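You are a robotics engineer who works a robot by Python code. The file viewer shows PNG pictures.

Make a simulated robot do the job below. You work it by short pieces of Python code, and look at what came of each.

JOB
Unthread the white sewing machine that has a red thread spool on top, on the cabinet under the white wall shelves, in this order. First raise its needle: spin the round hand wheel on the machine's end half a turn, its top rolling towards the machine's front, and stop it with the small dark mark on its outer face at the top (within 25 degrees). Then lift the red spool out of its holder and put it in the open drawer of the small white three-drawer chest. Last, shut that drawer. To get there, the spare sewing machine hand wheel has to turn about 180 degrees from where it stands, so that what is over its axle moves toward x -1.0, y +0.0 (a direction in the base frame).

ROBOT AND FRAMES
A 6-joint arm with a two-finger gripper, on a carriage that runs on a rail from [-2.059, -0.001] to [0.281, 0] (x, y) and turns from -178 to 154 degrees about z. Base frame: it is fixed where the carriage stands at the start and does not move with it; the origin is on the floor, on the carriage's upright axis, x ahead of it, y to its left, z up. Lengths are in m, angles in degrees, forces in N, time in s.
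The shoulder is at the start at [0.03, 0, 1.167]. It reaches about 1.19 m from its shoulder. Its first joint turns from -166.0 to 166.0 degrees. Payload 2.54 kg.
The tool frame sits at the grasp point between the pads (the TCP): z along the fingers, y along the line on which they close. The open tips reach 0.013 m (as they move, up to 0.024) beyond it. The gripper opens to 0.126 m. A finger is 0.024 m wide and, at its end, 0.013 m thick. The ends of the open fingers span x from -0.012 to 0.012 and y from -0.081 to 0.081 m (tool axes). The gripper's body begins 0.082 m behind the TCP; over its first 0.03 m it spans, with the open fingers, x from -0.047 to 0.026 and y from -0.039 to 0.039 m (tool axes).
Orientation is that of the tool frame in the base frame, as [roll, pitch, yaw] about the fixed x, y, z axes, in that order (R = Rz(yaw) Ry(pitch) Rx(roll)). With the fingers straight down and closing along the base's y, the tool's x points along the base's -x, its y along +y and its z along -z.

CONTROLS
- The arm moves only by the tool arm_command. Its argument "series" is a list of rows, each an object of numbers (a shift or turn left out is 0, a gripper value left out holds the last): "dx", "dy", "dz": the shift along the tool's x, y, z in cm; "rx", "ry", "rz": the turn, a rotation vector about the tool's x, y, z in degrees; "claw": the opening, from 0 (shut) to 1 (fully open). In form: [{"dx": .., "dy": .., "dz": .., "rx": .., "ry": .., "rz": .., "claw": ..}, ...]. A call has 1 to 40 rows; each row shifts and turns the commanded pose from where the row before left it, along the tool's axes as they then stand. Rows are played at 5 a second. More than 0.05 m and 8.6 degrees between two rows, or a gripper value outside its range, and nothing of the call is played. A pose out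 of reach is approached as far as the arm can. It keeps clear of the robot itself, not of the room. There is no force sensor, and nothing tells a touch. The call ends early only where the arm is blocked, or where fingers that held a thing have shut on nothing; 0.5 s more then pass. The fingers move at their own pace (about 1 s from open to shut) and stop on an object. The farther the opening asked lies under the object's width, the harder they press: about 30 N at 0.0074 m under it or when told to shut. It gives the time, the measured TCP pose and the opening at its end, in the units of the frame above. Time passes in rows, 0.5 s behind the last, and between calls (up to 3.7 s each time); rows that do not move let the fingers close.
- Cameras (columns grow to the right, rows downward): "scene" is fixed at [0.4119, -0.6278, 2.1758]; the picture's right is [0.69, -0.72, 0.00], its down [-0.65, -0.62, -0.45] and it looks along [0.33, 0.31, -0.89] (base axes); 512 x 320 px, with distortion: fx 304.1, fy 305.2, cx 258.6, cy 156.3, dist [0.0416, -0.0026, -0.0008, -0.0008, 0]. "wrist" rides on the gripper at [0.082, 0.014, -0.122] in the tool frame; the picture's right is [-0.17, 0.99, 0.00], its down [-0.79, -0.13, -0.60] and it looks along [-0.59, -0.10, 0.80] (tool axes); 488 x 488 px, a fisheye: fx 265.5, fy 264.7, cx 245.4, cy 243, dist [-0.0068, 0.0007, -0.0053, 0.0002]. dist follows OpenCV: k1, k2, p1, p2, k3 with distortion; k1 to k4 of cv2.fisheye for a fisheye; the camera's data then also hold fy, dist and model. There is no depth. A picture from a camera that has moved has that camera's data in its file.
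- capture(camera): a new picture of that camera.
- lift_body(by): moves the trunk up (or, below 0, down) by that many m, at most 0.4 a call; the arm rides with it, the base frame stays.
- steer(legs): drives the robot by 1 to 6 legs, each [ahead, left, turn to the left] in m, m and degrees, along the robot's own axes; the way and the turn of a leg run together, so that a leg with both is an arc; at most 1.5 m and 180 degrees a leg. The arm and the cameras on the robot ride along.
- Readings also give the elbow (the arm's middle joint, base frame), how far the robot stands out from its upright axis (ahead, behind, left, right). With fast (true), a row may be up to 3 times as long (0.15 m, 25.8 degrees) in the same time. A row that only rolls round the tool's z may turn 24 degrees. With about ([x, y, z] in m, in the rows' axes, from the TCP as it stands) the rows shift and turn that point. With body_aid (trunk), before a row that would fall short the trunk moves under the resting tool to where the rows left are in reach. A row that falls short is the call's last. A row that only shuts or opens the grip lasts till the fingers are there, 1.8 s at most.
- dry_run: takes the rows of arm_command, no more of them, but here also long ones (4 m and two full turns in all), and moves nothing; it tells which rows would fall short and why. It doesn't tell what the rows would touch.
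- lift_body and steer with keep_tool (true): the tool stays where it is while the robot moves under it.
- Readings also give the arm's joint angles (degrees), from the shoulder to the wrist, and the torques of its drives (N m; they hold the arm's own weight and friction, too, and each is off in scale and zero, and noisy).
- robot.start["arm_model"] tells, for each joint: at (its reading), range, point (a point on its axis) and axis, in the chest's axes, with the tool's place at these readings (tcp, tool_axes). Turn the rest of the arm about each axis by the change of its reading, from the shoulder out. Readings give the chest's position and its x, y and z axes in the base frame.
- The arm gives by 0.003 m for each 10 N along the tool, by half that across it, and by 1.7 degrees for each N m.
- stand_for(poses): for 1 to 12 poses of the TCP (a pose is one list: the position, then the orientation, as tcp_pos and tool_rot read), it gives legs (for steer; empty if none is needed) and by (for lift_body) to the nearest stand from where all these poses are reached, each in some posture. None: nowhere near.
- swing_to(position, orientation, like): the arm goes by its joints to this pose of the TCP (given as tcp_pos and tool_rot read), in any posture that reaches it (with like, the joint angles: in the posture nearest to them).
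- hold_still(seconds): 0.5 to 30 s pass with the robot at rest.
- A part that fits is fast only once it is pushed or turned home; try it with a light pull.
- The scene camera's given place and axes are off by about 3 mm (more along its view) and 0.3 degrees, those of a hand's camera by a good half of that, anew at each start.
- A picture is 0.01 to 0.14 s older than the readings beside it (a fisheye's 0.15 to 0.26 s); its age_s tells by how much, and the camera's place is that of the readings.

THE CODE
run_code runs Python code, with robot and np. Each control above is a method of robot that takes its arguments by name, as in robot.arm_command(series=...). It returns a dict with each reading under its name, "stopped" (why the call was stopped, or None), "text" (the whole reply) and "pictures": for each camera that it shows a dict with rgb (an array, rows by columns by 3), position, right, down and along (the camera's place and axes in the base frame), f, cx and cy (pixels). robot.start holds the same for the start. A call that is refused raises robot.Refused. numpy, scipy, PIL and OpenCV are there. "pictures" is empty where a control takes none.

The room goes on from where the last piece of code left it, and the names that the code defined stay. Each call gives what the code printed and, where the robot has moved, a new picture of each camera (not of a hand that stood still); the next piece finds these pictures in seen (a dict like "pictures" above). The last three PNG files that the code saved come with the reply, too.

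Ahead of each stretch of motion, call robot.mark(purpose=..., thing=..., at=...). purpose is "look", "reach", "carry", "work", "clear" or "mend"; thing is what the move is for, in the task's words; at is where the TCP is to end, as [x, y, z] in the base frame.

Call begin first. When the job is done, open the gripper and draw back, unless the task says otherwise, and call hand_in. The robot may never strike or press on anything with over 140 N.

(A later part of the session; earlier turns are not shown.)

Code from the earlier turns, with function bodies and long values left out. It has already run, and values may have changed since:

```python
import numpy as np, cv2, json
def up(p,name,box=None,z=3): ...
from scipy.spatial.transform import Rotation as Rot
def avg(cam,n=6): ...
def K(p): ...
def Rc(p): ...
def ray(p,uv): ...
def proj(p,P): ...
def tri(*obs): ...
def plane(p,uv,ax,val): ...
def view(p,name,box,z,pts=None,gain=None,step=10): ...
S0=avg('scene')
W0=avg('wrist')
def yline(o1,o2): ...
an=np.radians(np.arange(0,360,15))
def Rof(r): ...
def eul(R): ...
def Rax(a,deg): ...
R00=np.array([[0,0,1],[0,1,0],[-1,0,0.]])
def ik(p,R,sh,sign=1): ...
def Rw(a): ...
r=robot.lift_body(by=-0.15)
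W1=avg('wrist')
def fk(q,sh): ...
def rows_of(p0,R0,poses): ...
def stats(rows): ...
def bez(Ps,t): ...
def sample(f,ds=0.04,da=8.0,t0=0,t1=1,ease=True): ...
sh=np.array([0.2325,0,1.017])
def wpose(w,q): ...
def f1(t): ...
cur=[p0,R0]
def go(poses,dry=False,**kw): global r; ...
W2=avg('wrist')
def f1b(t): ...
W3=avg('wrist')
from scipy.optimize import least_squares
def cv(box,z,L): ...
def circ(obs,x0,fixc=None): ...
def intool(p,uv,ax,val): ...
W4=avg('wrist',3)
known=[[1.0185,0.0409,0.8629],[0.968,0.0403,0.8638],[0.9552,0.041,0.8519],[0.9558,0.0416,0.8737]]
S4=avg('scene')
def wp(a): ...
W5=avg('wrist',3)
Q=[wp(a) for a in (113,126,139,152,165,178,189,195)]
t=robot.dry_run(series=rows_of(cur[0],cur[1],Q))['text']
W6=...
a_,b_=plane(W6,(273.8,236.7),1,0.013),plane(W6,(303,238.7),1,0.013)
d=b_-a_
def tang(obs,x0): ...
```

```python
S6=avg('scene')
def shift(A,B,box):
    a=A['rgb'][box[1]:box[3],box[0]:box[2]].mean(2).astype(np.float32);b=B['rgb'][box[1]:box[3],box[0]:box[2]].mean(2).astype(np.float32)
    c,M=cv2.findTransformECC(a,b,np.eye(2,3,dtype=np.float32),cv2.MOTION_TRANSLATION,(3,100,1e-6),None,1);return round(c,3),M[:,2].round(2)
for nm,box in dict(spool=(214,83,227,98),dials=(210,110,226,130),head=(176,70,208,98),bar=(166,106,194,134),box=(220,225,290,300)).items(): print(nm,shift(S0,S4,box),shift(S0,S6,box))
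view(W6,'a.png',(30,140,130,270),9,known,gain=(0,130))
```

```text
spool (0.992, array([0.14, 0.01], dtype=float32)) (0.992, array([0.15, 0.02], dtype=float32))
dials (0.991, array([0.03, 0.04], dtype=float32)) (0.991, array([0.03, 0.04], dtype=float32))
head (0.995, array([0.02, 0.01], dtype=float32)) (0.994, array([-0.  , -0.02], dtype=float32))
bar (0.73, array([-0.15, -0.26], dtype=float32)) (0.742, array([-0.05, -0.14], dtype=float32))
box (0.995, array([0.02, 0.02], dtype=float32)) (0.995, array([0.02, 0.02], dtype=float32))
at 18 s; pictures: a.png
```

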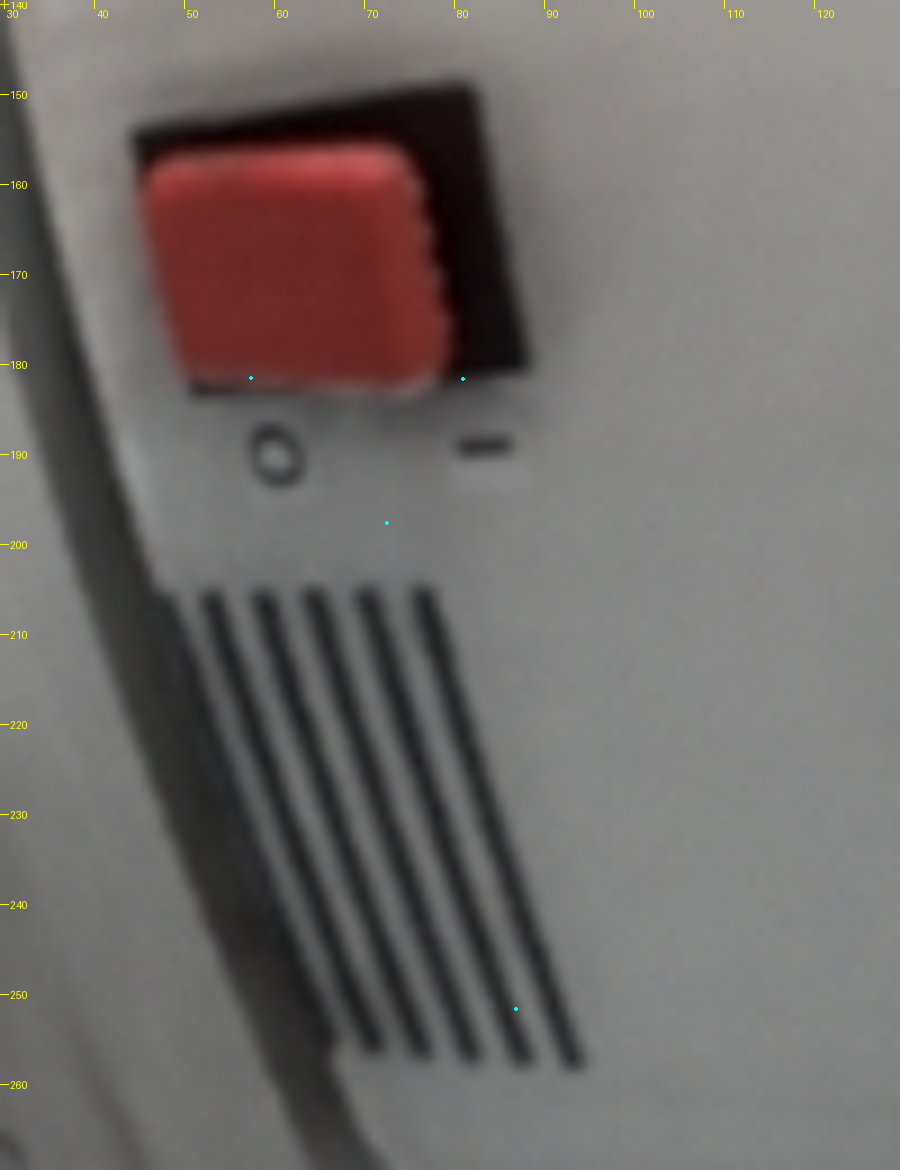

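```python
def hand_pts(p,R,w):
    L=[]
    for sx in(-.013,.013):
        for sg in(-1,1):
            L+=[[sx,sg*w/2,.024],[sx,sg*(w/2+.018),.024],[sx,sg*(w/2+.024),-.03],[sx,sg*w/2,-.02]]
    for z in(-.082,-.11,-.15):
        for x in(-.047,.028):
            for y in(-.04,.04): L.append([x,y,z])
    for x in(.06,.108):
        for y in(-.01,.04):
            for z in(-.10,-.145): L.append([x,y,z])
    for z in(-.18,-.236,-.28):
        for a in an[::3]: L.append([.058*np.cos(a),.058*np.sin(a),z])
    return p+np.array(L)@R.T
boxes=dict(machine=([.895,.037,.73],[1.06,.43,1.046]),dials=([.875,.06,.82],[.9,.14,.94]),wheel=([.935,.011,.952],[1.012,.04,1.026]),shelf=([.918,-.65,1.16],[1.2,.62,1.5]),printer=([.82,-.52,.7],[1.15,-.05,.885]),spool=([.938,.095,1.04],[.972,.128,1.1]),cup=([.96,.105,1.04],[1.005,.15,1.067]),chest=([.843,-.93,.885],[1.2,-.53,1.01]),front=([.648,-.887,.775],[.665,-.558,.882]),side1=([.65,-.575,.775],[.86,-.56,.875]),side2=([.65,-.887,.775],[.86,-.87,.875]))
def clear(Q,w):
    out={}
    for i,e in enumerate(Q):
        if len(e)>2 and e[2] is not None: w=e[2]*.126
        H=hand_pts(e[0],e[1],w)
        for k,(lo,hi) in boxes.items():
            d=np.linalg.norm(np.maximum(0,np.maximum(np.array(lo)-H,H-np.array(hi))),axis=1).min()
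            if k not in out or d<out[k][0]: out[k]=(round(float(d),3),i)
    print({k:v for k,v in out.items() if v[0]<.12})
def ss(t,a=0,b=1): u=np.clip((t-a)/(b-a),0,1);return u*u*(3-2*u)
def Rh(yaw,roll=270,pitch=0): return Rax([0,0,1],yaw)@Rax([0,1,0],pitch)@Rax([0,0,1],-90)@Rw(roll)
Rs=Rh(20);SP=np.array([0.955,0.111,1.08]);pre2=SP-Rs[:,2]*0.06
a0=cur[0].copy();a1=a0+[0,-0.026,0]
def f2_(t):
    p=bez([a1,a1+[-0.005,-0.035,0],[0.86,-0.07,1.04],pre2-Rs[:,2]*0.04+[0,-0.01,0],pre2],t)
    return p,Rh(90-70*ss(t,0.1,1),195+75*ss(t,0.05,0.95))
Q=[(a0,Rw(195),0.72),(a0+[0,-0.009,0],Rw(195)),(a1,Rw(195))]
Q2=sample(f2_,ds=0.03)
Q+=[(p,R,max(0.52,min(0.72,0.72-0.04*(i-3)))) for i,(p,R) in enumerate(Q2)]
clear(Q[3:],.09)
for e in Q: print(e[0].round(3),ik(e[0],e[1],sh))
go(Q,dry=True)
```

```text
{'machine': (0.01, 11), 'dials': (0.075, 14), 'wheel': (0.012, 0), 'shelf': (0.067, 14), 'printer': (0.036, 0), 'spool': (0.028, 14), 'cup': (0.046, 14)}
[0.969 0.014 0.989] [ 16.8  55.4   0.  133.1  90.  106.8 -15. ]
[0.969 0.005 0.989] [ 17.4  55.7   0.  132.8  90.  107.4 -15. ]
[ 0.969 -0.012  0.989] [ 18.6  56.2   0.  132.2  90.  108.6 -15. ]
[ 0.963 -0.025  0.991] [ 19.6  55.7   0.  132.2  90.  109.6 -15.6]
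[ 0.944 -0.034  1.001] [ 21.1  52.2   0.  134.6  90.  107.7 -22.1]
[ 0.931 -0.035  1.009] [ 22.   48.8   0.  137.2  90.  103.8 -28.4]
[ 0.92  -0.033  1.016] [ 22.5  45.5   0.  139.6  90.   99.3 -34.5]
[ 0.911 -0.029  1.023] [ 22.7  42.2   0.  141.9  90.   94.3 -40.5]
[ 0.903 -0.024  1.03 ] [ 22.6  39.1   0.  144.1  90.   89.  -46.4]
[ 0.896 -0.017  1.036] [ 22.1  36.    0.  146.1  90.   83.2 -52.2]
[ 0.89  -0.009  1.042] [ 21.2  33.    0.  147.9  90.   76.9 -58. ]
[8.850e-01 1.000e-03 1.049e+00] [ 19.8  30.    0.  149.5  90.   70.  -63.7]
[0.881 0.012 1.055] [ 17.7  27.1   0.  150.8  90.   62.5 -69.3]
[0.879 0.025 1.061] [ 15.   24.4   0.  151.8  90.   54.2 -74.9]
[0.878 0.039 1.067] [ 11.4  21.8   0.  152.3  90.   44.9 -80.3]
[0.88  0.057 1.073] [  6.8  19.6   0.  152.4  90.   34.4 -85.5]
[0.889 0.08  1.079] [  0.8  18.3   0.  151.6  90.   22.2 -89.8]
[0.899 0.09  1.08 ] [ -1.3  18.7   0.  150.8  90.   18.7 -90. ]
(18, np.float64(2.5670816523827207), np.float64(7.883205306219039))
every row is in reach
at 18 s; pictures: scene, wrist
```

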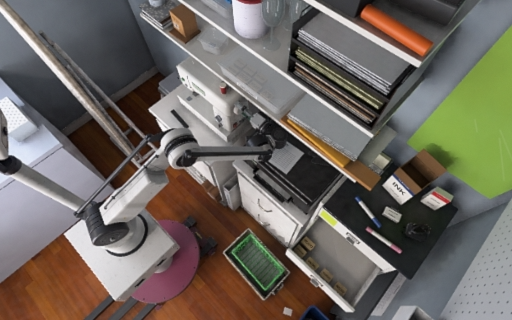

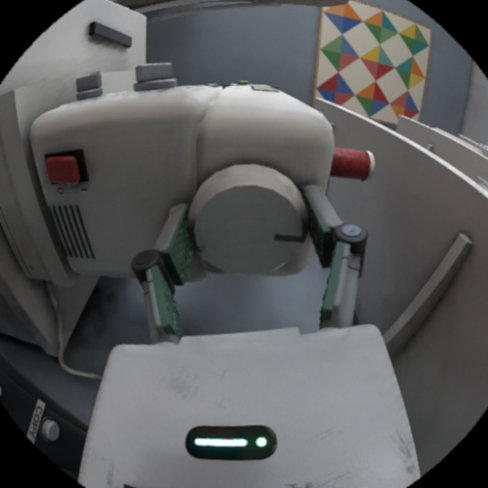

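```python
a1=a0+[0,-0.03,0]
def f2_(t):
    p=bez([a1,a1+[-0.008,-0.035,0.005],[0.835,-0.07,1.065],pre2-Rs[:,2]*0.05+[0,-0.01,0.003],pre2],t)
    return p,Rh(90-70*ss(t,0.1,1),195+75*ss(t,0.05,0.95))
Q=[(p,R,max(0.52,min(0.72,0.72-0.04*(i-3)))) for i,(p,R) in enumerate(sample(f2_,ds=0.03))]
clear(Q,.09)
robot.mark(purpose='clear',thing='sewing machine hand wheel',at=a1.round(4).tolist())
go([(a0,Rw(195),0.72),(a0+[0,-0.012,0],Rw(195)),(a1,Rw(195))])
W7=r['pictures']['wrist'];view(W7,'a.png',(100,80,420,350),3,gain=(0,220))
t=robot.dry_run(series=rows_of(cur[0],cur[1],Q))['text'];print(t)
if r['stopped'] is None and 'every row' in t:
    robot.mark(purpose='reach',thing='red spool',at=[0.945,0.107,1.08])
    go(Q)
    W8=avg('wrist',4);view(W8,'b.png',(130,90,380,320),5)
```

```text
{'machine': (0.014, 12), 'dials': (0.075, 15), 'wheel': (0.014, 0), 'shelf': (0.067, 15), 'printer': (0.038, 0), 'spool': (0.028, 15), 'cup': (0.046, 15)}
(3, np.float64(1.8), np.float64(0.0))
clock: 19.3
tcp_pos: [0.9697, -0.0163, 0.9888]
tool_rot: [90.2, 15.1, 179.9]
gripper_width: 0.0893
joint angles: [18.7, 56.2, 0.0, 132.1, 89.9, 108.8, -15.0]
joint torques: [0.9, -26.3, 0.46, -9.72, 1.95, 0.1, 0.33]
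elbow: [0.5853, -0.1184, 1.2663]
joints allow a turn about the tool's z of: [180.0, -150.0]
trunk travel left (down, up): [-0.238, 0.252]
robot x, y, heading: [0.2023, -0.0001, -0.2]
stands out: [0.816, 2.493, 0.304, 0.291]
chest position: [0.2036, -0.0006, 1.0172]
chest axes: [[1.0, -0.0052, 0.0], [0.0052, 1.0, 0.0], [0.0, 0.0, 1.0]] 
stopped None
err [0.0003 0.0001 0.0002] [-0.19 -0.1  -0.15]
Traceback (most recent call last):
  File "code23", line 10, in <module>
    W7=r['pictures']['wrist'];view(W7,'a.png',(100,80,420,350),3,gain=(0,220))
       ~~~~~~~~~~~~~^^^^^^^^^
KeyError: 'wrist'
at 19 s; pictures: scene, wrist
```

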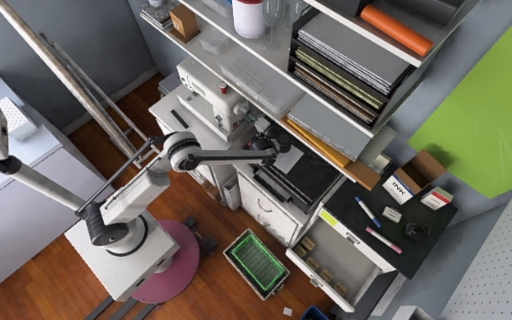

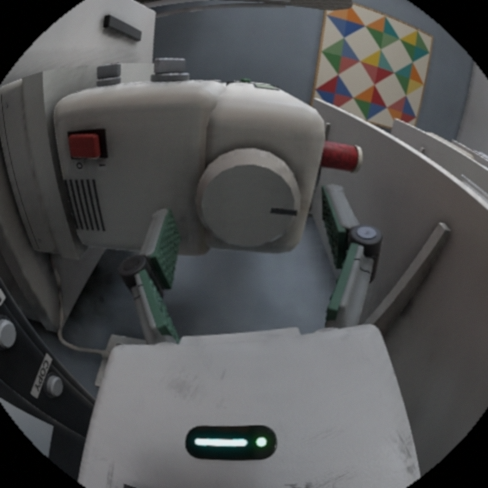

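```python
W7=seen['wrist']
a_,b_=plane(W7,(271,211),1,0.013),plane(W7,(296,213),1,0.013);d=b_-a_;print(a_,b_,'mark angle',np.degrees(np.arctan2(d[0],d[2])))
t=robot.dry_run(series=rows_of(cur[0],cur[1],Q))['text'];print(t)
if 'every row' in t:
    robot.mark(purpose='reach',thing='red spool',at=[0.945,0.107,1.08])
    go(Q)
    W8=avg('wrist',4);view(W8,'b.png',(130,90,380,320),5)
```

```text
[0.9712 0.013  1.0051] [0.9708 0.013  1.0219] mark angle -1.3639275316027746
every row is in reach
(16, np.float64(2.637605364720052), np.float64(7.483985489029225))
clock: 22.9
tcp_pos: [0.8998, 0.0892, 1.0799]
tool_rot: [-39.7, 89.9, -19.5]
gripper_width: 0.0646
joint angles: [-1.5, 19.0, 0.0, 151.0, 90.2, 18.9, -90.3]
joint torques: [0.5, -13.96, 0.3, -9.07, 0.82, -0.03, 0.33]
elbow: [0.3781, 0.0026, 1.4398]
joints allow a turn about the tool's z of: [260.0, -80.0]
trunk travel left (down, up): [-0.238, 0.252]
robot x, y, heading: [0.2023, -0.0001, -0.2]
stands out: [0.734, 2.493, 0.304, 0.238]
chest position: [0.2036, -0.0006, 1.0172]
chest axes: [[1.0, -0.0053, 0.0], [0.0053, 1.0, 0.0], [0.0, 0.0, 1.0]] 
stopped None
err [ 0.0012 -0.0013 -0.0001] [-0.03 -0.09  0.2 ]
at 23 s; pictures: scene, wrist, b.png
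```

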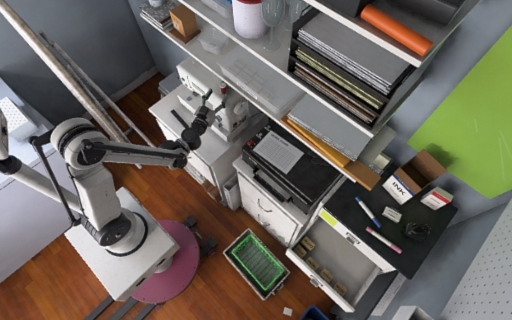

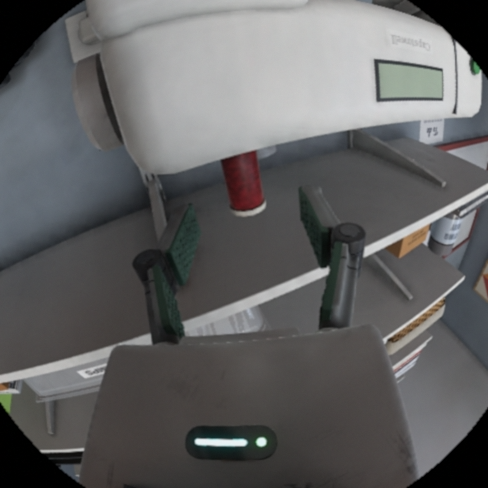

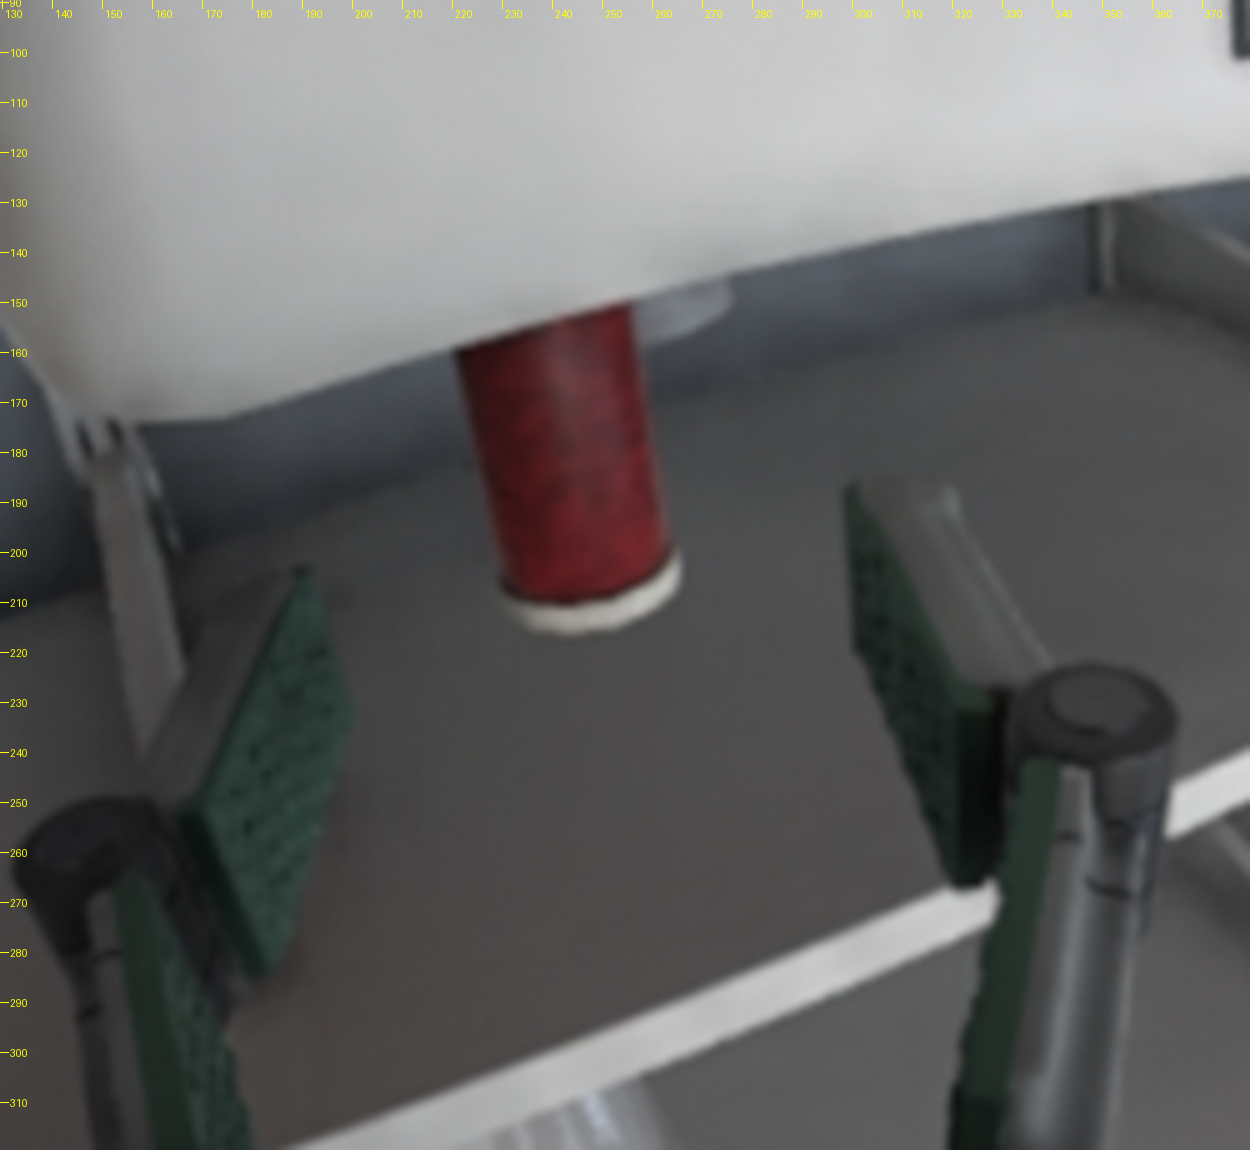

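```python
Rm=cur[1];pm=np.array(r['tcp_pos'])
l=ray(W8,(225,180))[1];rr=ray(W8,(259.8,175))[1]
al,ar=np.arctan2(l[1],l[0]),np.arctan2(rr[1],rr[0]);print(np.degrees([al,ar]))
for rad in (0.0128,0.0135,0.014):
    D=rad/np.sin(abs(ar-al)/2);c=W8['position'][:2]+D*np.array([np.cos((al+ar)/2),np.sin((al+ar)/2)])
    d=ray(W8,(248,215.7))[1];zt=W8['position'][2]+d[2]/np.hypot(d[0],d[1])*(D-rad-0.001)
    print(rad,c.round(4),round(zt,4),(Rm.T@(np.r_[c,zt]-pm)).round(4))
print(tri((S0,(222.5,84.5)),(W8,(247,207))),tri((W7,(358,157.5)),(W8,(247,207))),tri((W3,(138,159.3)),(W8,(247,207))),tri((W5,(227.3,45)),(W8,(247,207))))
print('shelf under',yline((W8,(250,294)),(S0,(245,97.3))),'top',yline((W8,(253,302)),(S0,(245,95.5))))
print('cup edge',plane(W8,(275.5,149),0,0.972),plane(W8,(258,158),0,0.962))
```

```text
[11.4058379  19.50364099]
0.0128 [0.956  0.1092] 1.0961 [-0.0162 -0.0004  0.0597]
0.0135 [0.9656 0.1118] 1.1015 [-0.0216 -0.0012  0.0696]
0.014 [0.9724 0.1137] 1.1053 [-0.0254 -0.0018  0.0766]
(array([0.9541, 0.1092, 1.0959]), [0.0014, 0.0014]) (array([0.9514, 0.1065, 1.0967]), [0.0029, 0.0029]) (array([0.9616, 0.11  , 1.0991]), [0.0002, 0.0002]) (array([0.9474, 0.1061, 1.0953]), [0.0035, 0.0035])
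shelf under (array([0.936, 0.091, 1.167]), array([ 0.936, -0.053,  1.167])) top (array([0.936, 0.092, 1.179]), array([ 0.936, -0.053,  1.179]))
cup edge [0.972  0.1452 1.0615] [0.962  0.1256 1.0618]
at 23 s; pictures: none, as the robot has not moved
```

```python
a=cur[0].copy();GS=a+Rs@[0.001,-0.0004,0.0495]
robot.mark(purpose='reach',thing='red spool',at=GS.round(4).tolist())
go([(a+(GS-a)*u,Rs,c) for u,c in ((0.3,.5),(0.7,.46),(0.93,.42),(1,.42))]+[(GS,Rs,0.12)])
W9=avg('wrist',2);view(W9,'a.png',(130,110,380,340),4)
if r['stopped'] is None and 0.019<r['gripper_width']<0.033:
    robot.mark(purpose='carry',thing='red spool',at=[0.77,-0.73,0.815])
    go([(GS+[0,0,h],Rs) for h in (0.008,0.022,0.033)])
    W10=avg('wrist',3);view(W10,'b.png',(130,90,380,340),4)
```

```text
(5, np.float64(1.9804686314102529), np.float64(0.0))
clock: 25.2
tcp_pos: [0.9484, 0.1072, 1.0796]
tool_rot: [-40.8, 89.9, -20.8]
gripper_width: 0.0209
joint angles: [-3.3, 22.9, 0.0, 148.1, 90.3, 17.1, -90.3]
joint torques: [0.59, -16.19, 0.56, -9.76, 0.52, 0.16, 0.36]
elbow: [0.4086, 0.0086, 1.4297]
joints allow a turn about the tool's z of: [260.0, -80.0]
trunk travel left (down, up): [-0.238, 0.252]
robot x, y, heading: [0.2023, -0.0001, -0.2]
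stands out: [0.773, 2.493, 0.304, 0.238]
chest position: [0.2036, -0.0006, 1.0172]
chest axes: [[1.0, -0.0052, 0.0], [0.0052, 1.0, 0.0], [0.0, 0.0, 1.0]] 
stopped None
err [0.0031 0.0002 0.0006] [-0.04 -0.09 -0.  ]
(3, np.float64(1.4), np.float64(0.0))
clock: 26.3
tcp_pos: [0.9447, 0.1064, 1.1117]
tool_rot: [-61.9, 89.9, -41.7]
gripper_width: 0.0209
joint angles: [-3.2, 18.5, 0.0, 143.0, 90.2, 17.1, -90.3]
joint torques: [0.48, -15.18, 0.73, -10.31, 0.42, -0.07, 0.4]
elbow: [0.3766, 0.0067, 1.4435]
joints allow a turn about the tool's z of: [260.0, -80.0]
trunk travel left (down, up): [-0.238, 0.252]
robot x, y, heading: [0.2023, -0.0001, -0.2]
stands out: [0.771, 2.493, 0.304, 0.238]
chest position: [0.2037, -0.0005, 1.0172]
chest axes: [[1.0, -0.0052, -0.0001], [0.0052, 1.0, 0.0], [0.0001, 0.0, 1.0]] 
stopped None
err [-0.0006 -0.0006 -0.0003] [-0.07 -0.07  0.2 ]
at 26 s; pictures: scene, wrist, a.png, b.png
```

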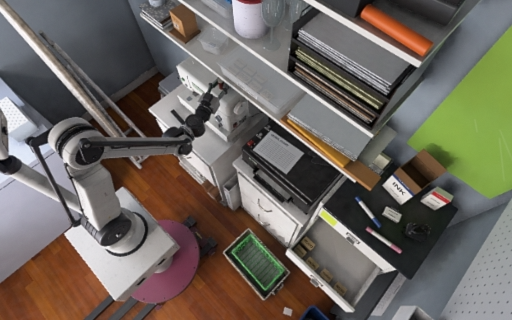

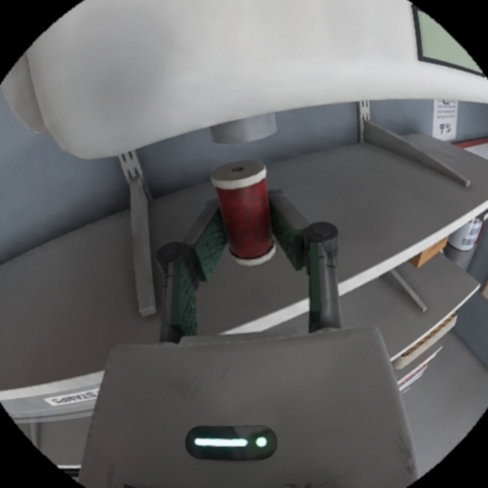

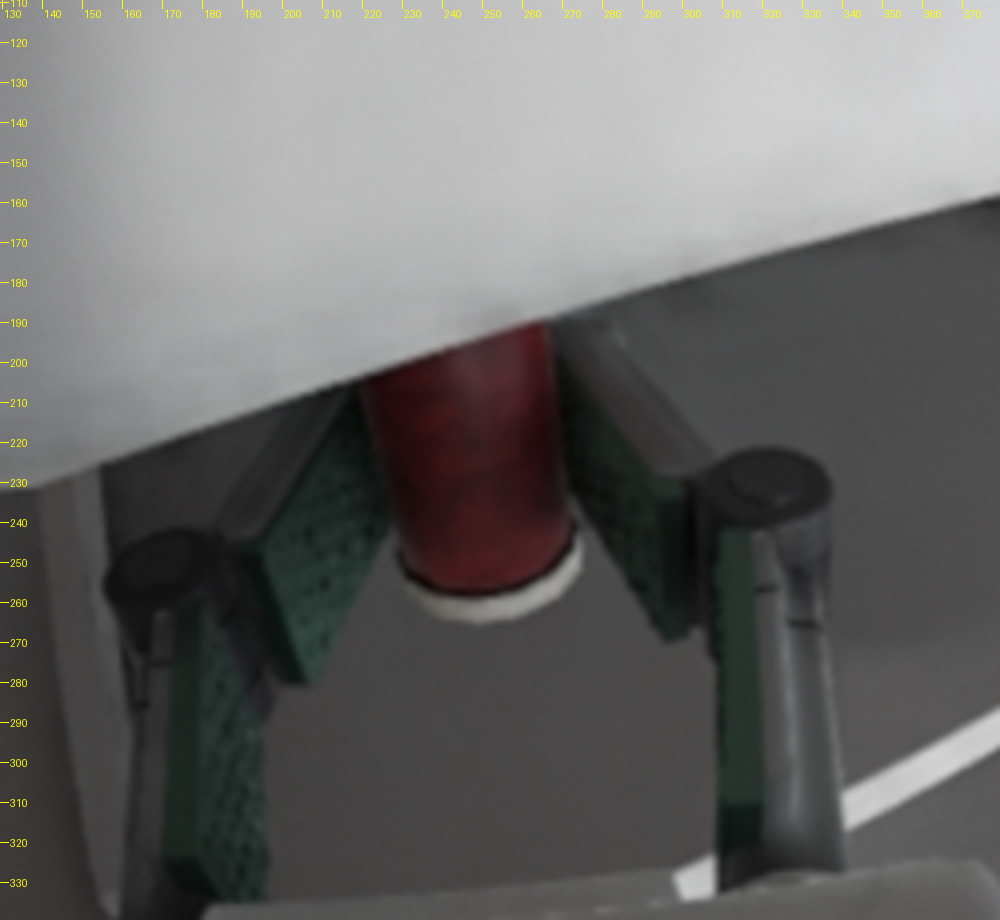

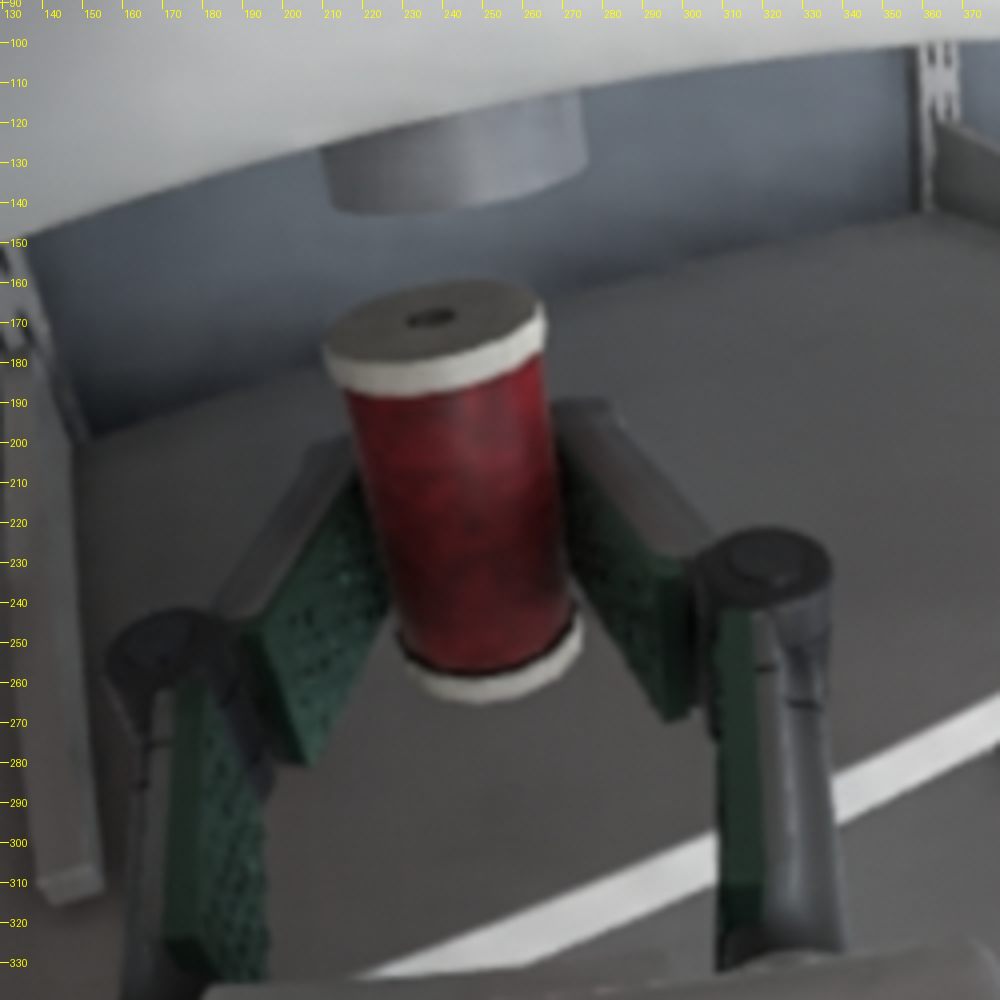

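```python
Rm=cur[1];pm=np.array(r['tcp_pos'])
o,d1=ray(W10,(210.5,177));_,d2=ray(W10,(265.5,167));_,dc=ray(W10,(237,168.7))
D=0.0138/np.tan(np.arccos(d1@d2)/2);print('spool bottom in tool',Rm.T@(o+dc*D-pm))
Rd=Rax([0,1,0],90)@R00
AB=np.array([0.765,-0.722,0.925])
wa=cur[0]-cur[1][:,2]*.2357;wb=AB+[0,0,.2357]
def wq(w,R):
    h=np.degrees(np.arctan2(w[1]-sh[1],w[0]-sh[0]));return Rot.from_matrix(Rax([0,0,1],-h)@R@R00.T).as_euler('XYX',degrees=True)
qa=wq(wa,cur[1]);qb=wq(wb,Rd);print(qa,qb)
def f3_(t):
    w=bez([wa,wa+[-0.17,-0.04,0.01],[0.58,-0.35,1.22],[0.755,-0.71,1.30],wb],t)
    e1=ss(t,0.08,0.75);e2=ss(t,0.15,0.92)
    q5=qa[0]+(qb[0]-qa[0])*e1;sm=(qa[0]+qa[2])+((qb[0]+qb[2])-(qa[0]+qa[2]))*ss(t,0.1,0.95)
    return wpose(w,[q5,qa[1]+(qb[1]-qa[1])*e2,sm-q5])
Q=sample(f3_,ds=0.045)
boxes.pop('spool');boxes['shelf']=([.93,-.66,1.165],[1.2,.62,1.5])
clear(Q,.025)
for e in Q[::2]: print(e[0].round(3),ik(e[0],e[1],sh))
go(Q,dry=True)
```

```text
spool bottom in tool [0.0361152  0.00211489 0.0018188 ]
[ 90.          16.92189114 -90.        ] [ 9.54166404e-15  9.00000000e+01 -5.35899404e+01]
{'machine': (0.052, 0), 'dials': (0.078, 0), 'wheel': (0.08, 0), 'shelf': (0.032, 1), 'printer': (0.111, 15), 'cup': (0.037, 0), 'chest': (0.031, 21), 'front': (0.089, 21), 'side1': (0.096, 17)}
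[0.925 0.097 1.114] [ -2.4  16.4   0.  143.6  90.   16.9 -90. ]
[0.88  0.024 1.124] [  4.    9.3   0.  143.4  87.8  16.9 -88.2]
[ 0.861 -0.063  1.128] [ 12.6   5.5   0.  140.6  79.   18.9 -82.2]
[ 0.851 -0.151  1.121] [ 21.8   4.5   0.  137.2  66.6  24.5 -74.4]
[ 0.842 -0.238  1.102] [ 30.1   6.1   0.  133.6  53.1  31.9 -66.3]
[ 0.829 -0.321  1.075] [ 36.6   9.6   0.  130.   39.8  40.3 -58.7]
[ 0.808 -0.403  1.047] [ 41.7  14.4   0.  126.2  27.1  49.3 -52.1]
[ 0.78  -0.484  1.024] [ 45.7  20.5   0.  121.8  15.3  59.  -46.8]
[ 0.748 -0.566  1.007] [ 49.1  28.6   0.  116.1   4.8  70.1 -43.6]
[ 0.737 -0.648  0.993] [ 52.1  42.4   0.  106.9   0.   83.9 -48.2]
[ 0.762 -0.716  0.946] [ 53.5  59.    0.   99.2   0.   90.  -53.6]
(22, np.float64(4.448959073760963), np.float64(7.783243634244016))
every row is in reach
at 26 s; pictures: scene, wrist
```

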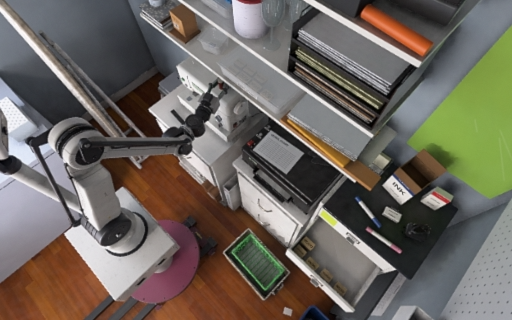

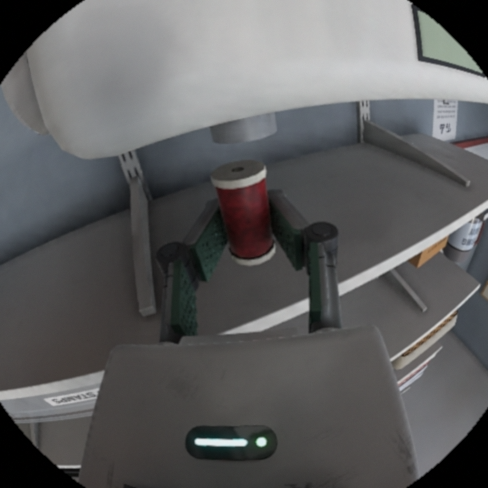

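```python
go(Q)
W11=avg('wrist',4);S11=avg('scene',4)
view(W11,'a.png',(0,0,488,360),3,step=20)
view(S11,'b.png',(260,170,430,320),7)
```

```text
(22, np.float64(4.448959073760963), np.float64(7.783243634244016))
clock: 31.4
tcp_pos: [0.7676, -0.7214, 0.9258]
tool_rot: [-179.8, 0.1, 179.7]
gripper_width: 0.0209
joint angles: [53.2, 61.0, 0.0, 100.4, -0.1, 89.7, -53.3]
joint torques: [1.42, -29.73, 0.57, -13.86, 0.03, 0.22, 0.2]
elbow: [0.4659, -0.3134, 1.2363]
joints allow a turn about the tool's z of: [220.0, -110.0]
trunk travel left (down, up): [-0.238, 0.252]
robot x, y, heading: [0.2023, -0.0001, -0.2]
stands out: [0.62, 2.493, 0.304, 0.772]
chest position: [0.2036, -0.0006, 1.0172]
chest axes: [[1.0, -0.0053, 0.0], [0.0053, 1.0, 0.0], [0.0, 0.0, 1.0]] 
stopped None
err [0.0026 0.0006 0.0008] [-0.2 -0.1 -0.3]
at 31 s; pictures: scene, wrist, a.png, b.png
```

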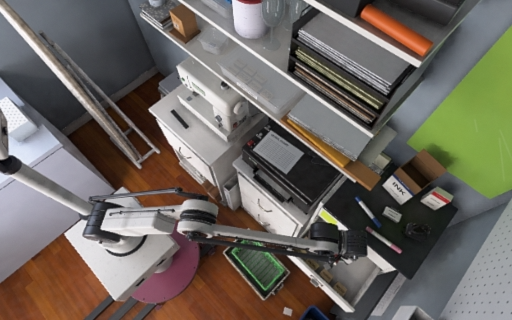

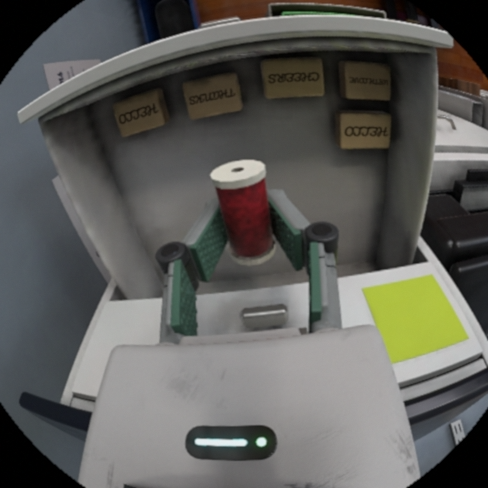

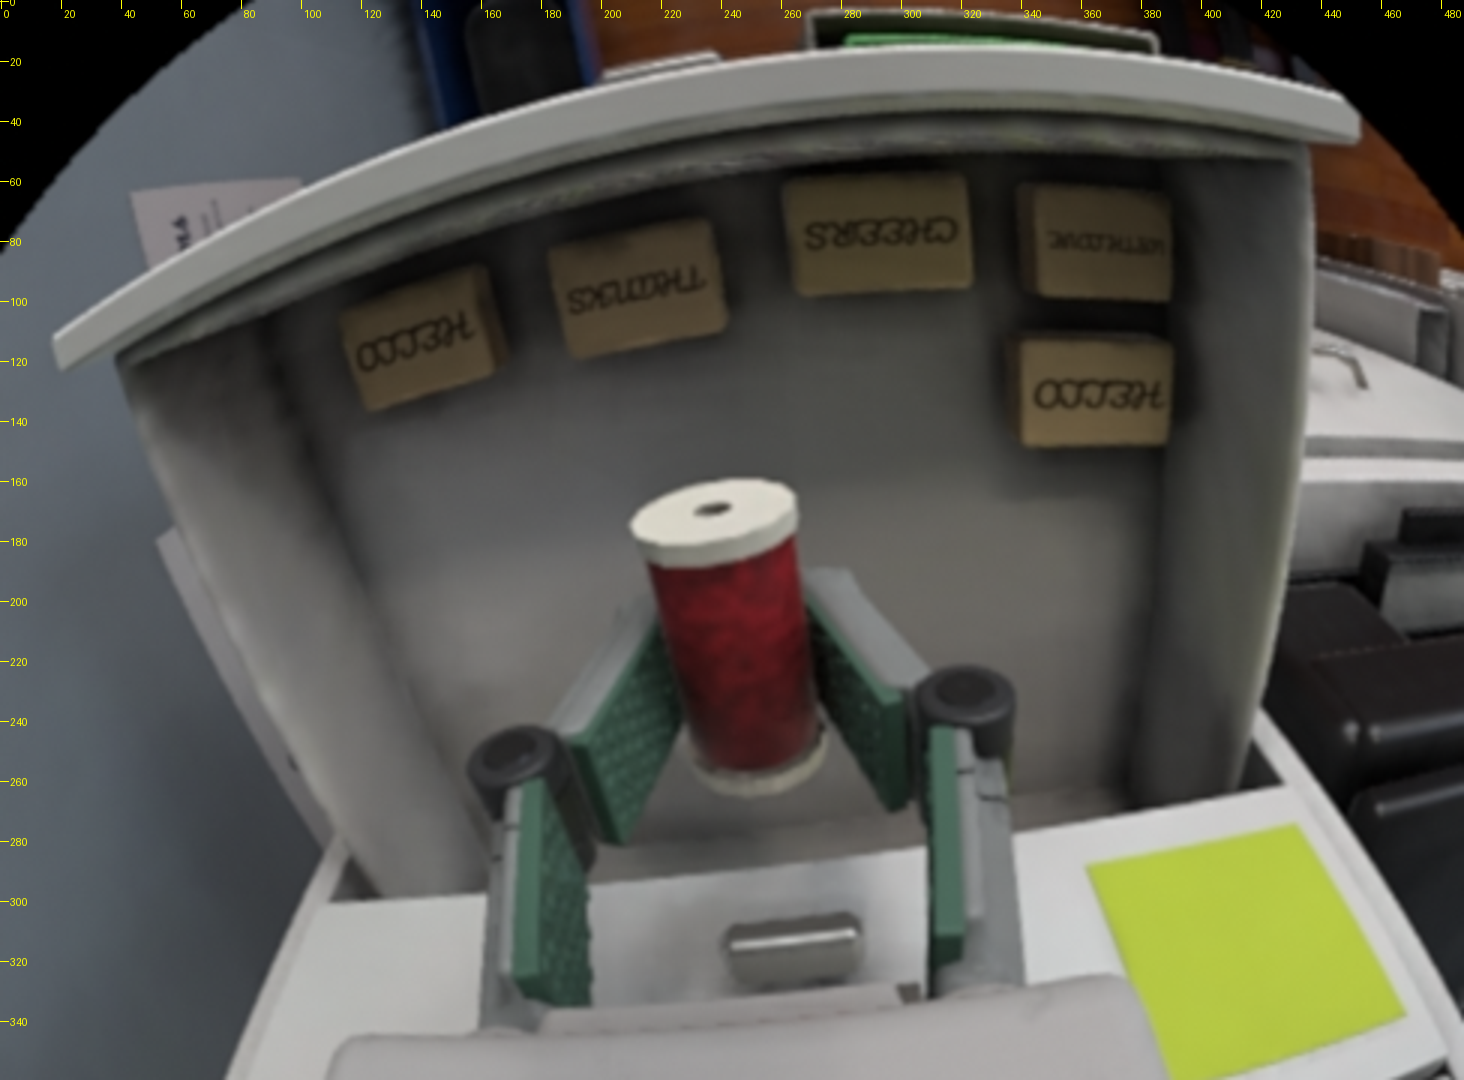

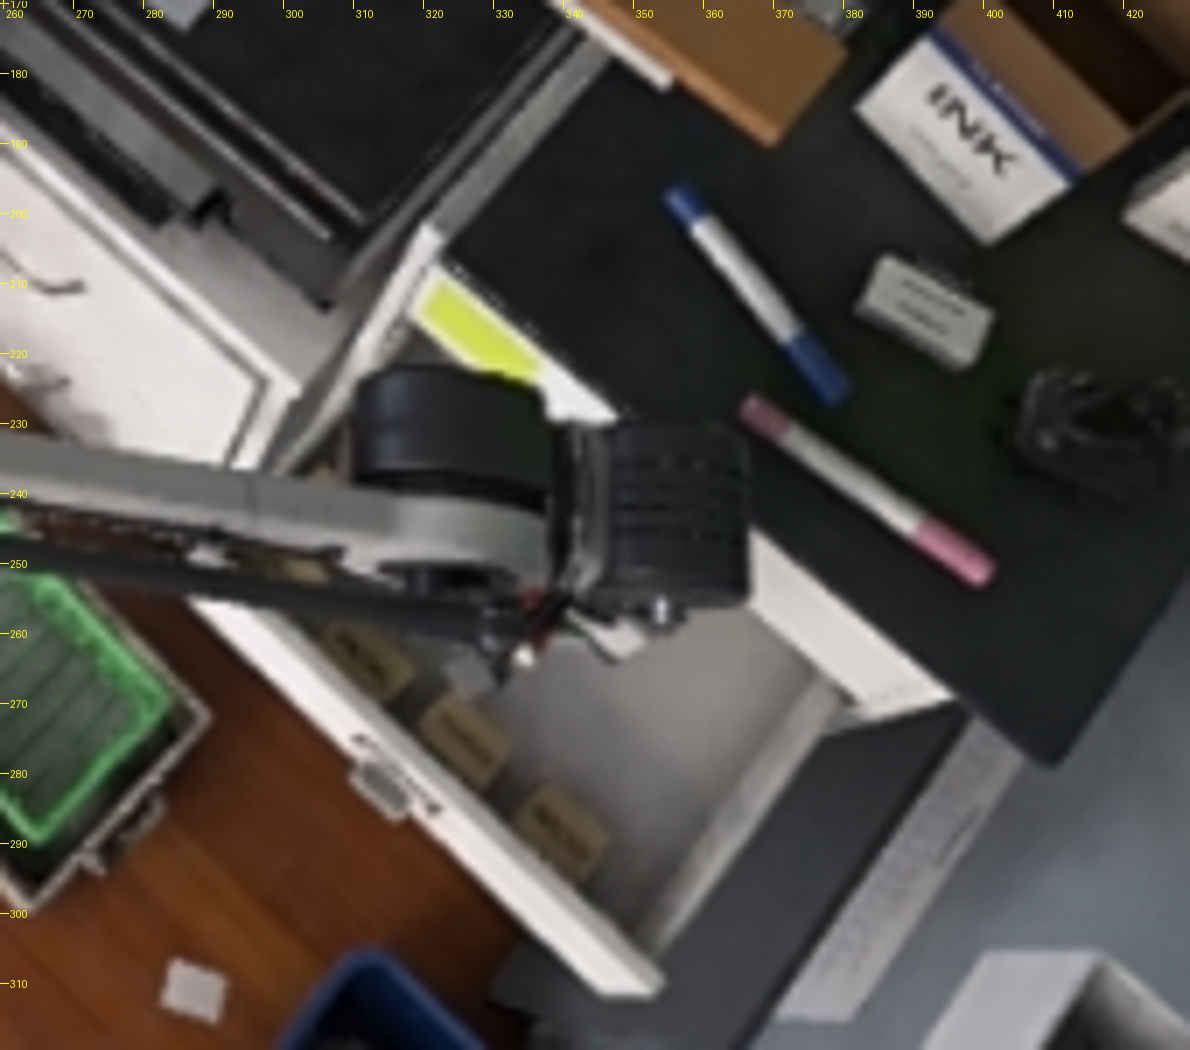

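```python
print('front corner +y',tri((S0,(286,249.5)),(W1,(186,227)),(W11,(446,31))))
print('front corner -y',tri((S0,(352.5,311.5)),(W1,(66.5,248)),(W11,(17.5,111.5))))
print('inner',plane(W11,(452,42),2,0.881),plane(W11,(20,123),2,0.881))
print('stamp top corner',tri((W1,(176,252)),(W11,(340.5,148))),tri((W1,(173.5,241.5)),(W11,(340.5,112.5))),tri((S0,(315,244)),(W1,(176,252)),(W11,(340.5,148))))
print('note',tri((W1,(178.5,305)),(W11,(361.5,288))),tri((W1,(206.5,303.5)),(W11,(432,274))),tri((W1,(203.5,328)),(W11,(468.5,338))))
print('top drawer lower corners',tri((W1,(210.5,298)),(W11,(428,261.5))),tri((W1,(101,305)),(W11,(109,300.5))))
for uv in [(190,119),(242,108),(267,98),(324,95)]: print(plane(W11,uv,2,0.805))
for z in (0.78,0.785,0.79):
    print(z,[plane(W11,uv,2,z) for uv in [(88,110),(103,160),(135,228),(385,180),(378,250)]])
print('rim',[plane(W11,uv,2,0.868) for uv in [(42,122),(80,215),(125,297),(434,55),(429,170),(412,258)]])
print('black top',tri((S0,(410,279)),(W1,(70,341)),(W11,(19,400))))
view(W11,'a.png',(320,30,460,290),5,gain=(20,150))
view(W11,'b.png',(10,70,200,320),5,gain=(20,170))
view(W1,'c.png',(55,215,150,320),10,gain=(40,190))
```

```text
front corner +y (array([ 0.6498, -0.559 ,  0.8777]), [0.0029, 0.0015, 0.0018])
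front corner -y (array([ 0.651 , -0.8846,  0.8795]), [0.0042, 0.0031, 0.0013])
inner [ 0.6573 -0.5586  0.881 ] [ 0.6602 -0.8838  0.881 ]
stamp top corner (array([ 0.7598, -0.6334,  0.81  ]), [0.0029, 0.0029]) (array([ 0.7274, -0.6302,  0.8077]), [0.0011, 0.0011]) (array([ 0.764 , -0.6321,  0.8075]), [0.0061, 0.0061, 0.0011])
note (array([ 0.8471, -0.6402,  0.9057]), [0.0014, 0.0014]) (array([ 0.8474, -0.5689,  0.9067]), [0.0005, 0.0005]) (array([ 0.848 , -0.5686,  0.9776]), [0.0007, 0.0007])
top drawer lower corners (array([ 0.8504, -0.5617,  0.8877]), [0.0006, 0.0006]) (array([ 0.7175, -0.7452,  1.0109]), [0.0026, 0.0026])
[ 0.7154 -0.7651  0.805 ]
[ 0.7148 -0.7174  0.805 ]
[ 0.7091 -0.6943  0.805 ]
[ 0.7113 -0.6431  0.805 ]
0.78 [array([ 0.6741, -0.8803,  0.78  ]), array([ 0.7361, -0.8831,  0.78  ]), array([ 0.8329, -0.8779,  0.78  ]), array([ 0.8159, -0.5655,  0.78  ]), array([ 0.9228, -0.5625,  0.78  ])]
0.785 [array([ 0.6742, -0.8771,  0.785 ]), array([ 0.7351, -0.8798,  0.785 ]), array([ 0.8301, -0.8747,  0.785 ]), array([ 0.8134, -0.5682,  0.785 ]), array([ 0.9183, -0.5653,  0.785 ])]
0.79 [array([ 0.6744, -0.8738,  0.79  ]), array([ 0.7341, -0.8765,  0.79  ]), array([ 0.8273, -0.8715,  0.79  ]), array([ 0.8109, -0.5708,  0.79  ]), array([ 0.9138, -0.568 ,  0.79  ])]
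rim [array([ 0.6687, -0.8712,  0.868 ]), array([ 0.7597, -0.872 ,  0.868 ]), array([ 0.8667, -0.8749,  0.868 ]), array([ 0.67  , -0.5679,  0.868 ]), array([ 0.7659, -0.5689,  0.868 ]), array([ 0.8622, -0.5673,  0.868 ])]
black top (array([ 0.8477, -0.9438,  1.0183]), [0.004, 0.0025, 0.0015])
at 31 s; pictures: a.png, b.png, c.png
```

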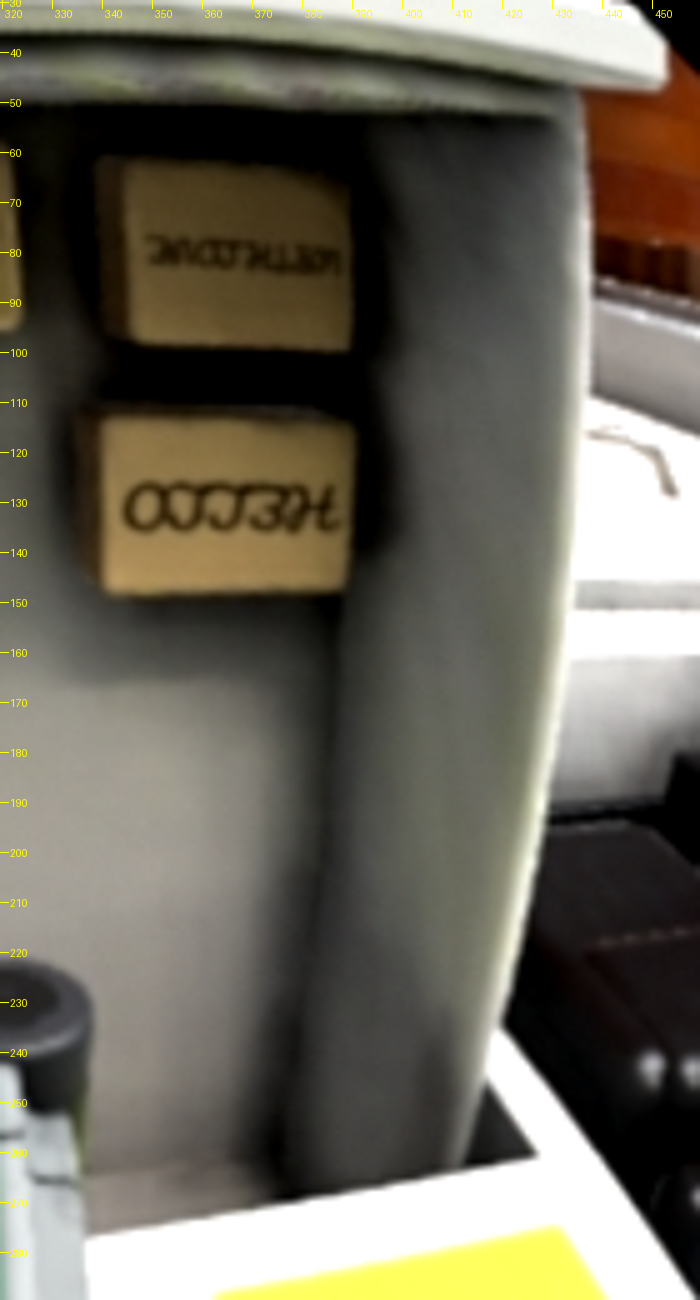

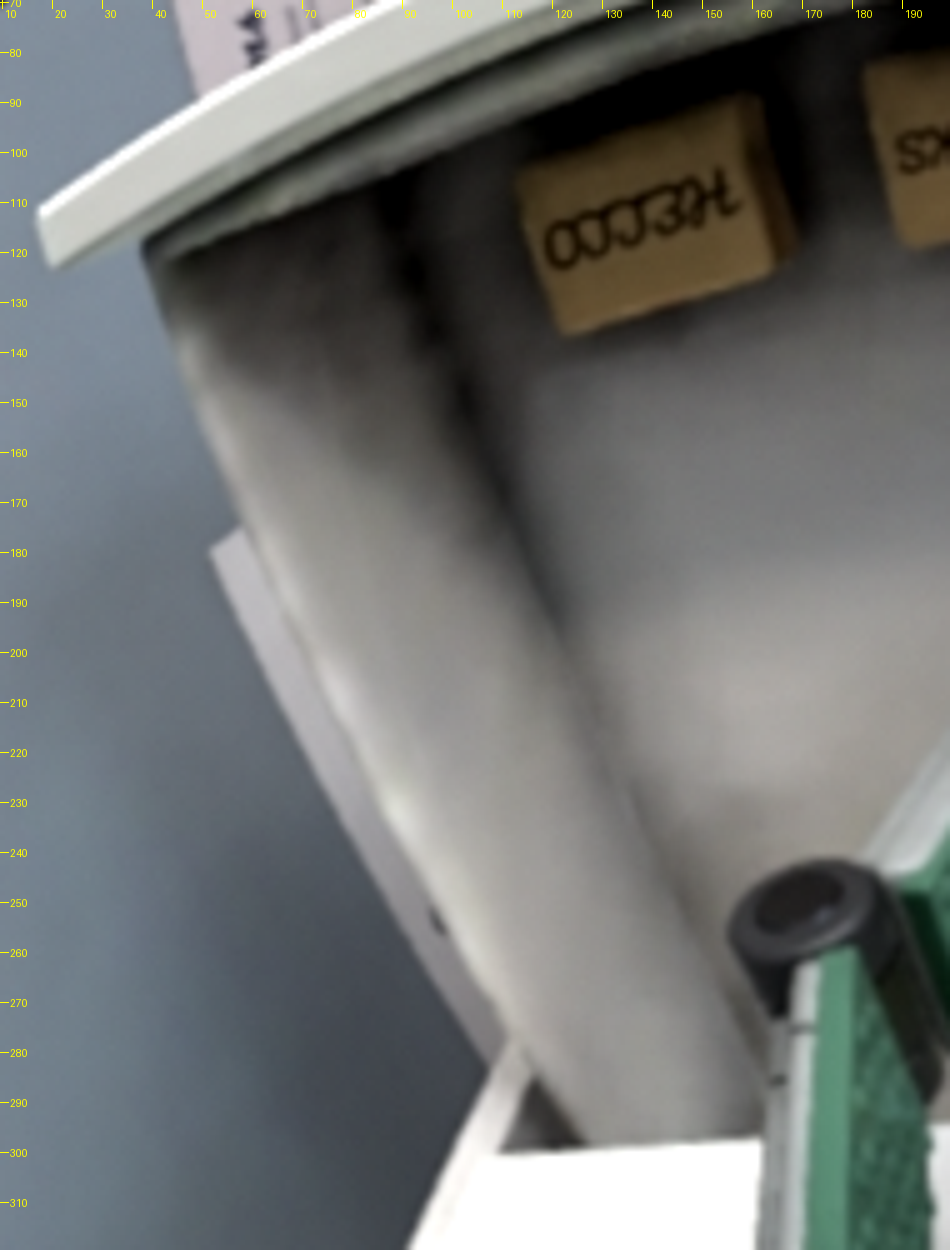

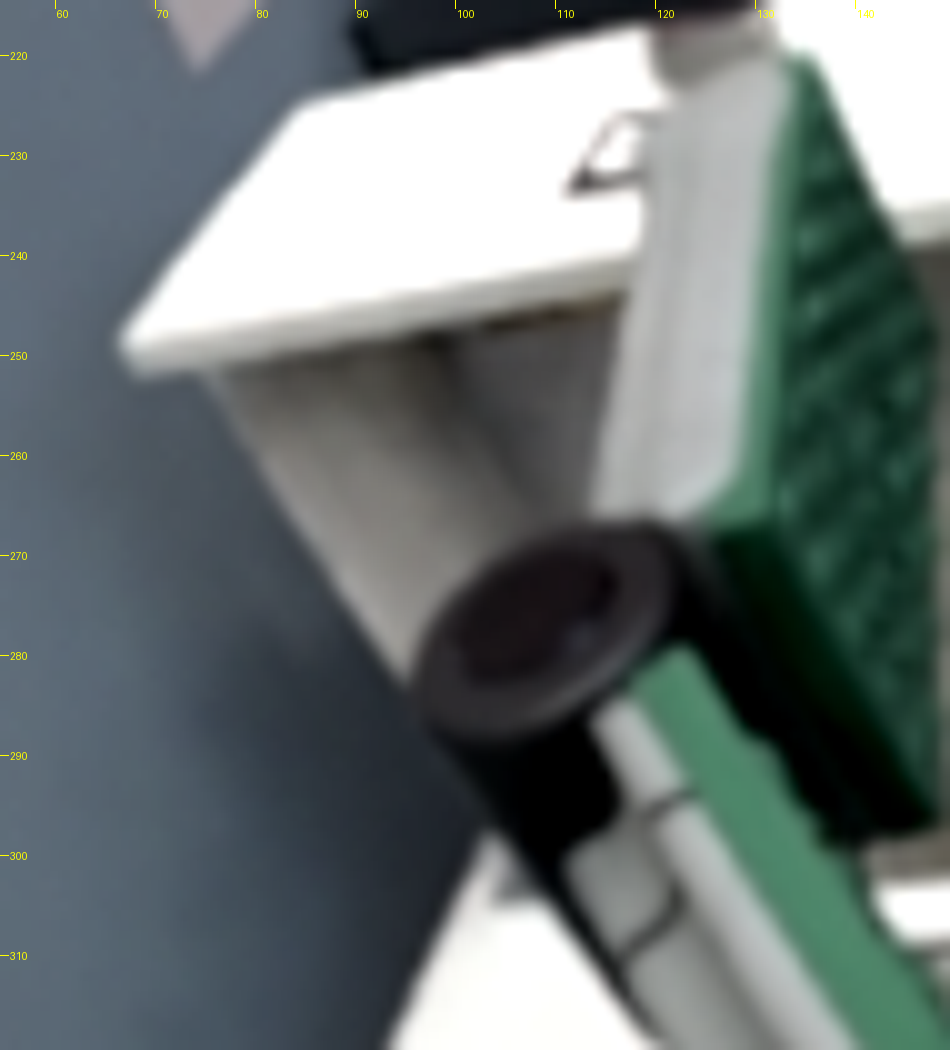

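```python
a=cur[0].copy();PL=np.array([0.768,-0.722,0.8135])
robot.mark(purpose='carry',thing='red spool',at=PL.tolist())
go([(a+(PL-a)*u,Rd) for u in (0.15,0.42,0.69,0.87,0.96,1)])
W12=avg('wrist',3);view(W12,'a.png',(130,60,380,340),4,gain=(0,200))
```

```text
(6, np.float64(3.011589488957617), np.float64(0.0))
clock: 33.0
tcp_pos: [0.768, -0.7219, 0.8124]
tool_rot: [-179.8, 0.1, 179.7]
gripper_width: 0.0209
joint angles: [53.2, 66.9, 0.0, 110.5, -0.1, 89.7, -53.2]
joint torques: [0.62, -30.04, 0.21, -13.29, 0.1, 0.26, 0.23]
elbow: [0.4783, -0.3276, 1.1934]
joints allow a turn about the tool's z of: [220.0, -110.0]
trunk travel left (down, up): [-0.238, 0.252]
robot x, y, heading: [0.2023, -0.0001, -0.2]
stands out: [0.621, 2.493, 0.304, 0.772]
chest position: [0.2036, -0.0006, 1.0172]
chest axes: [[1.0, -0.0053, 0.0], [0.0053, 1.0, 0.0], [0.0, 0.0, 1.0]] 
stopped None
err [ 0.      0.0001 -0.0011] [-0.2 -0.1 -0.3]
at 33 s; pictures: scene, wrist, a.png
```

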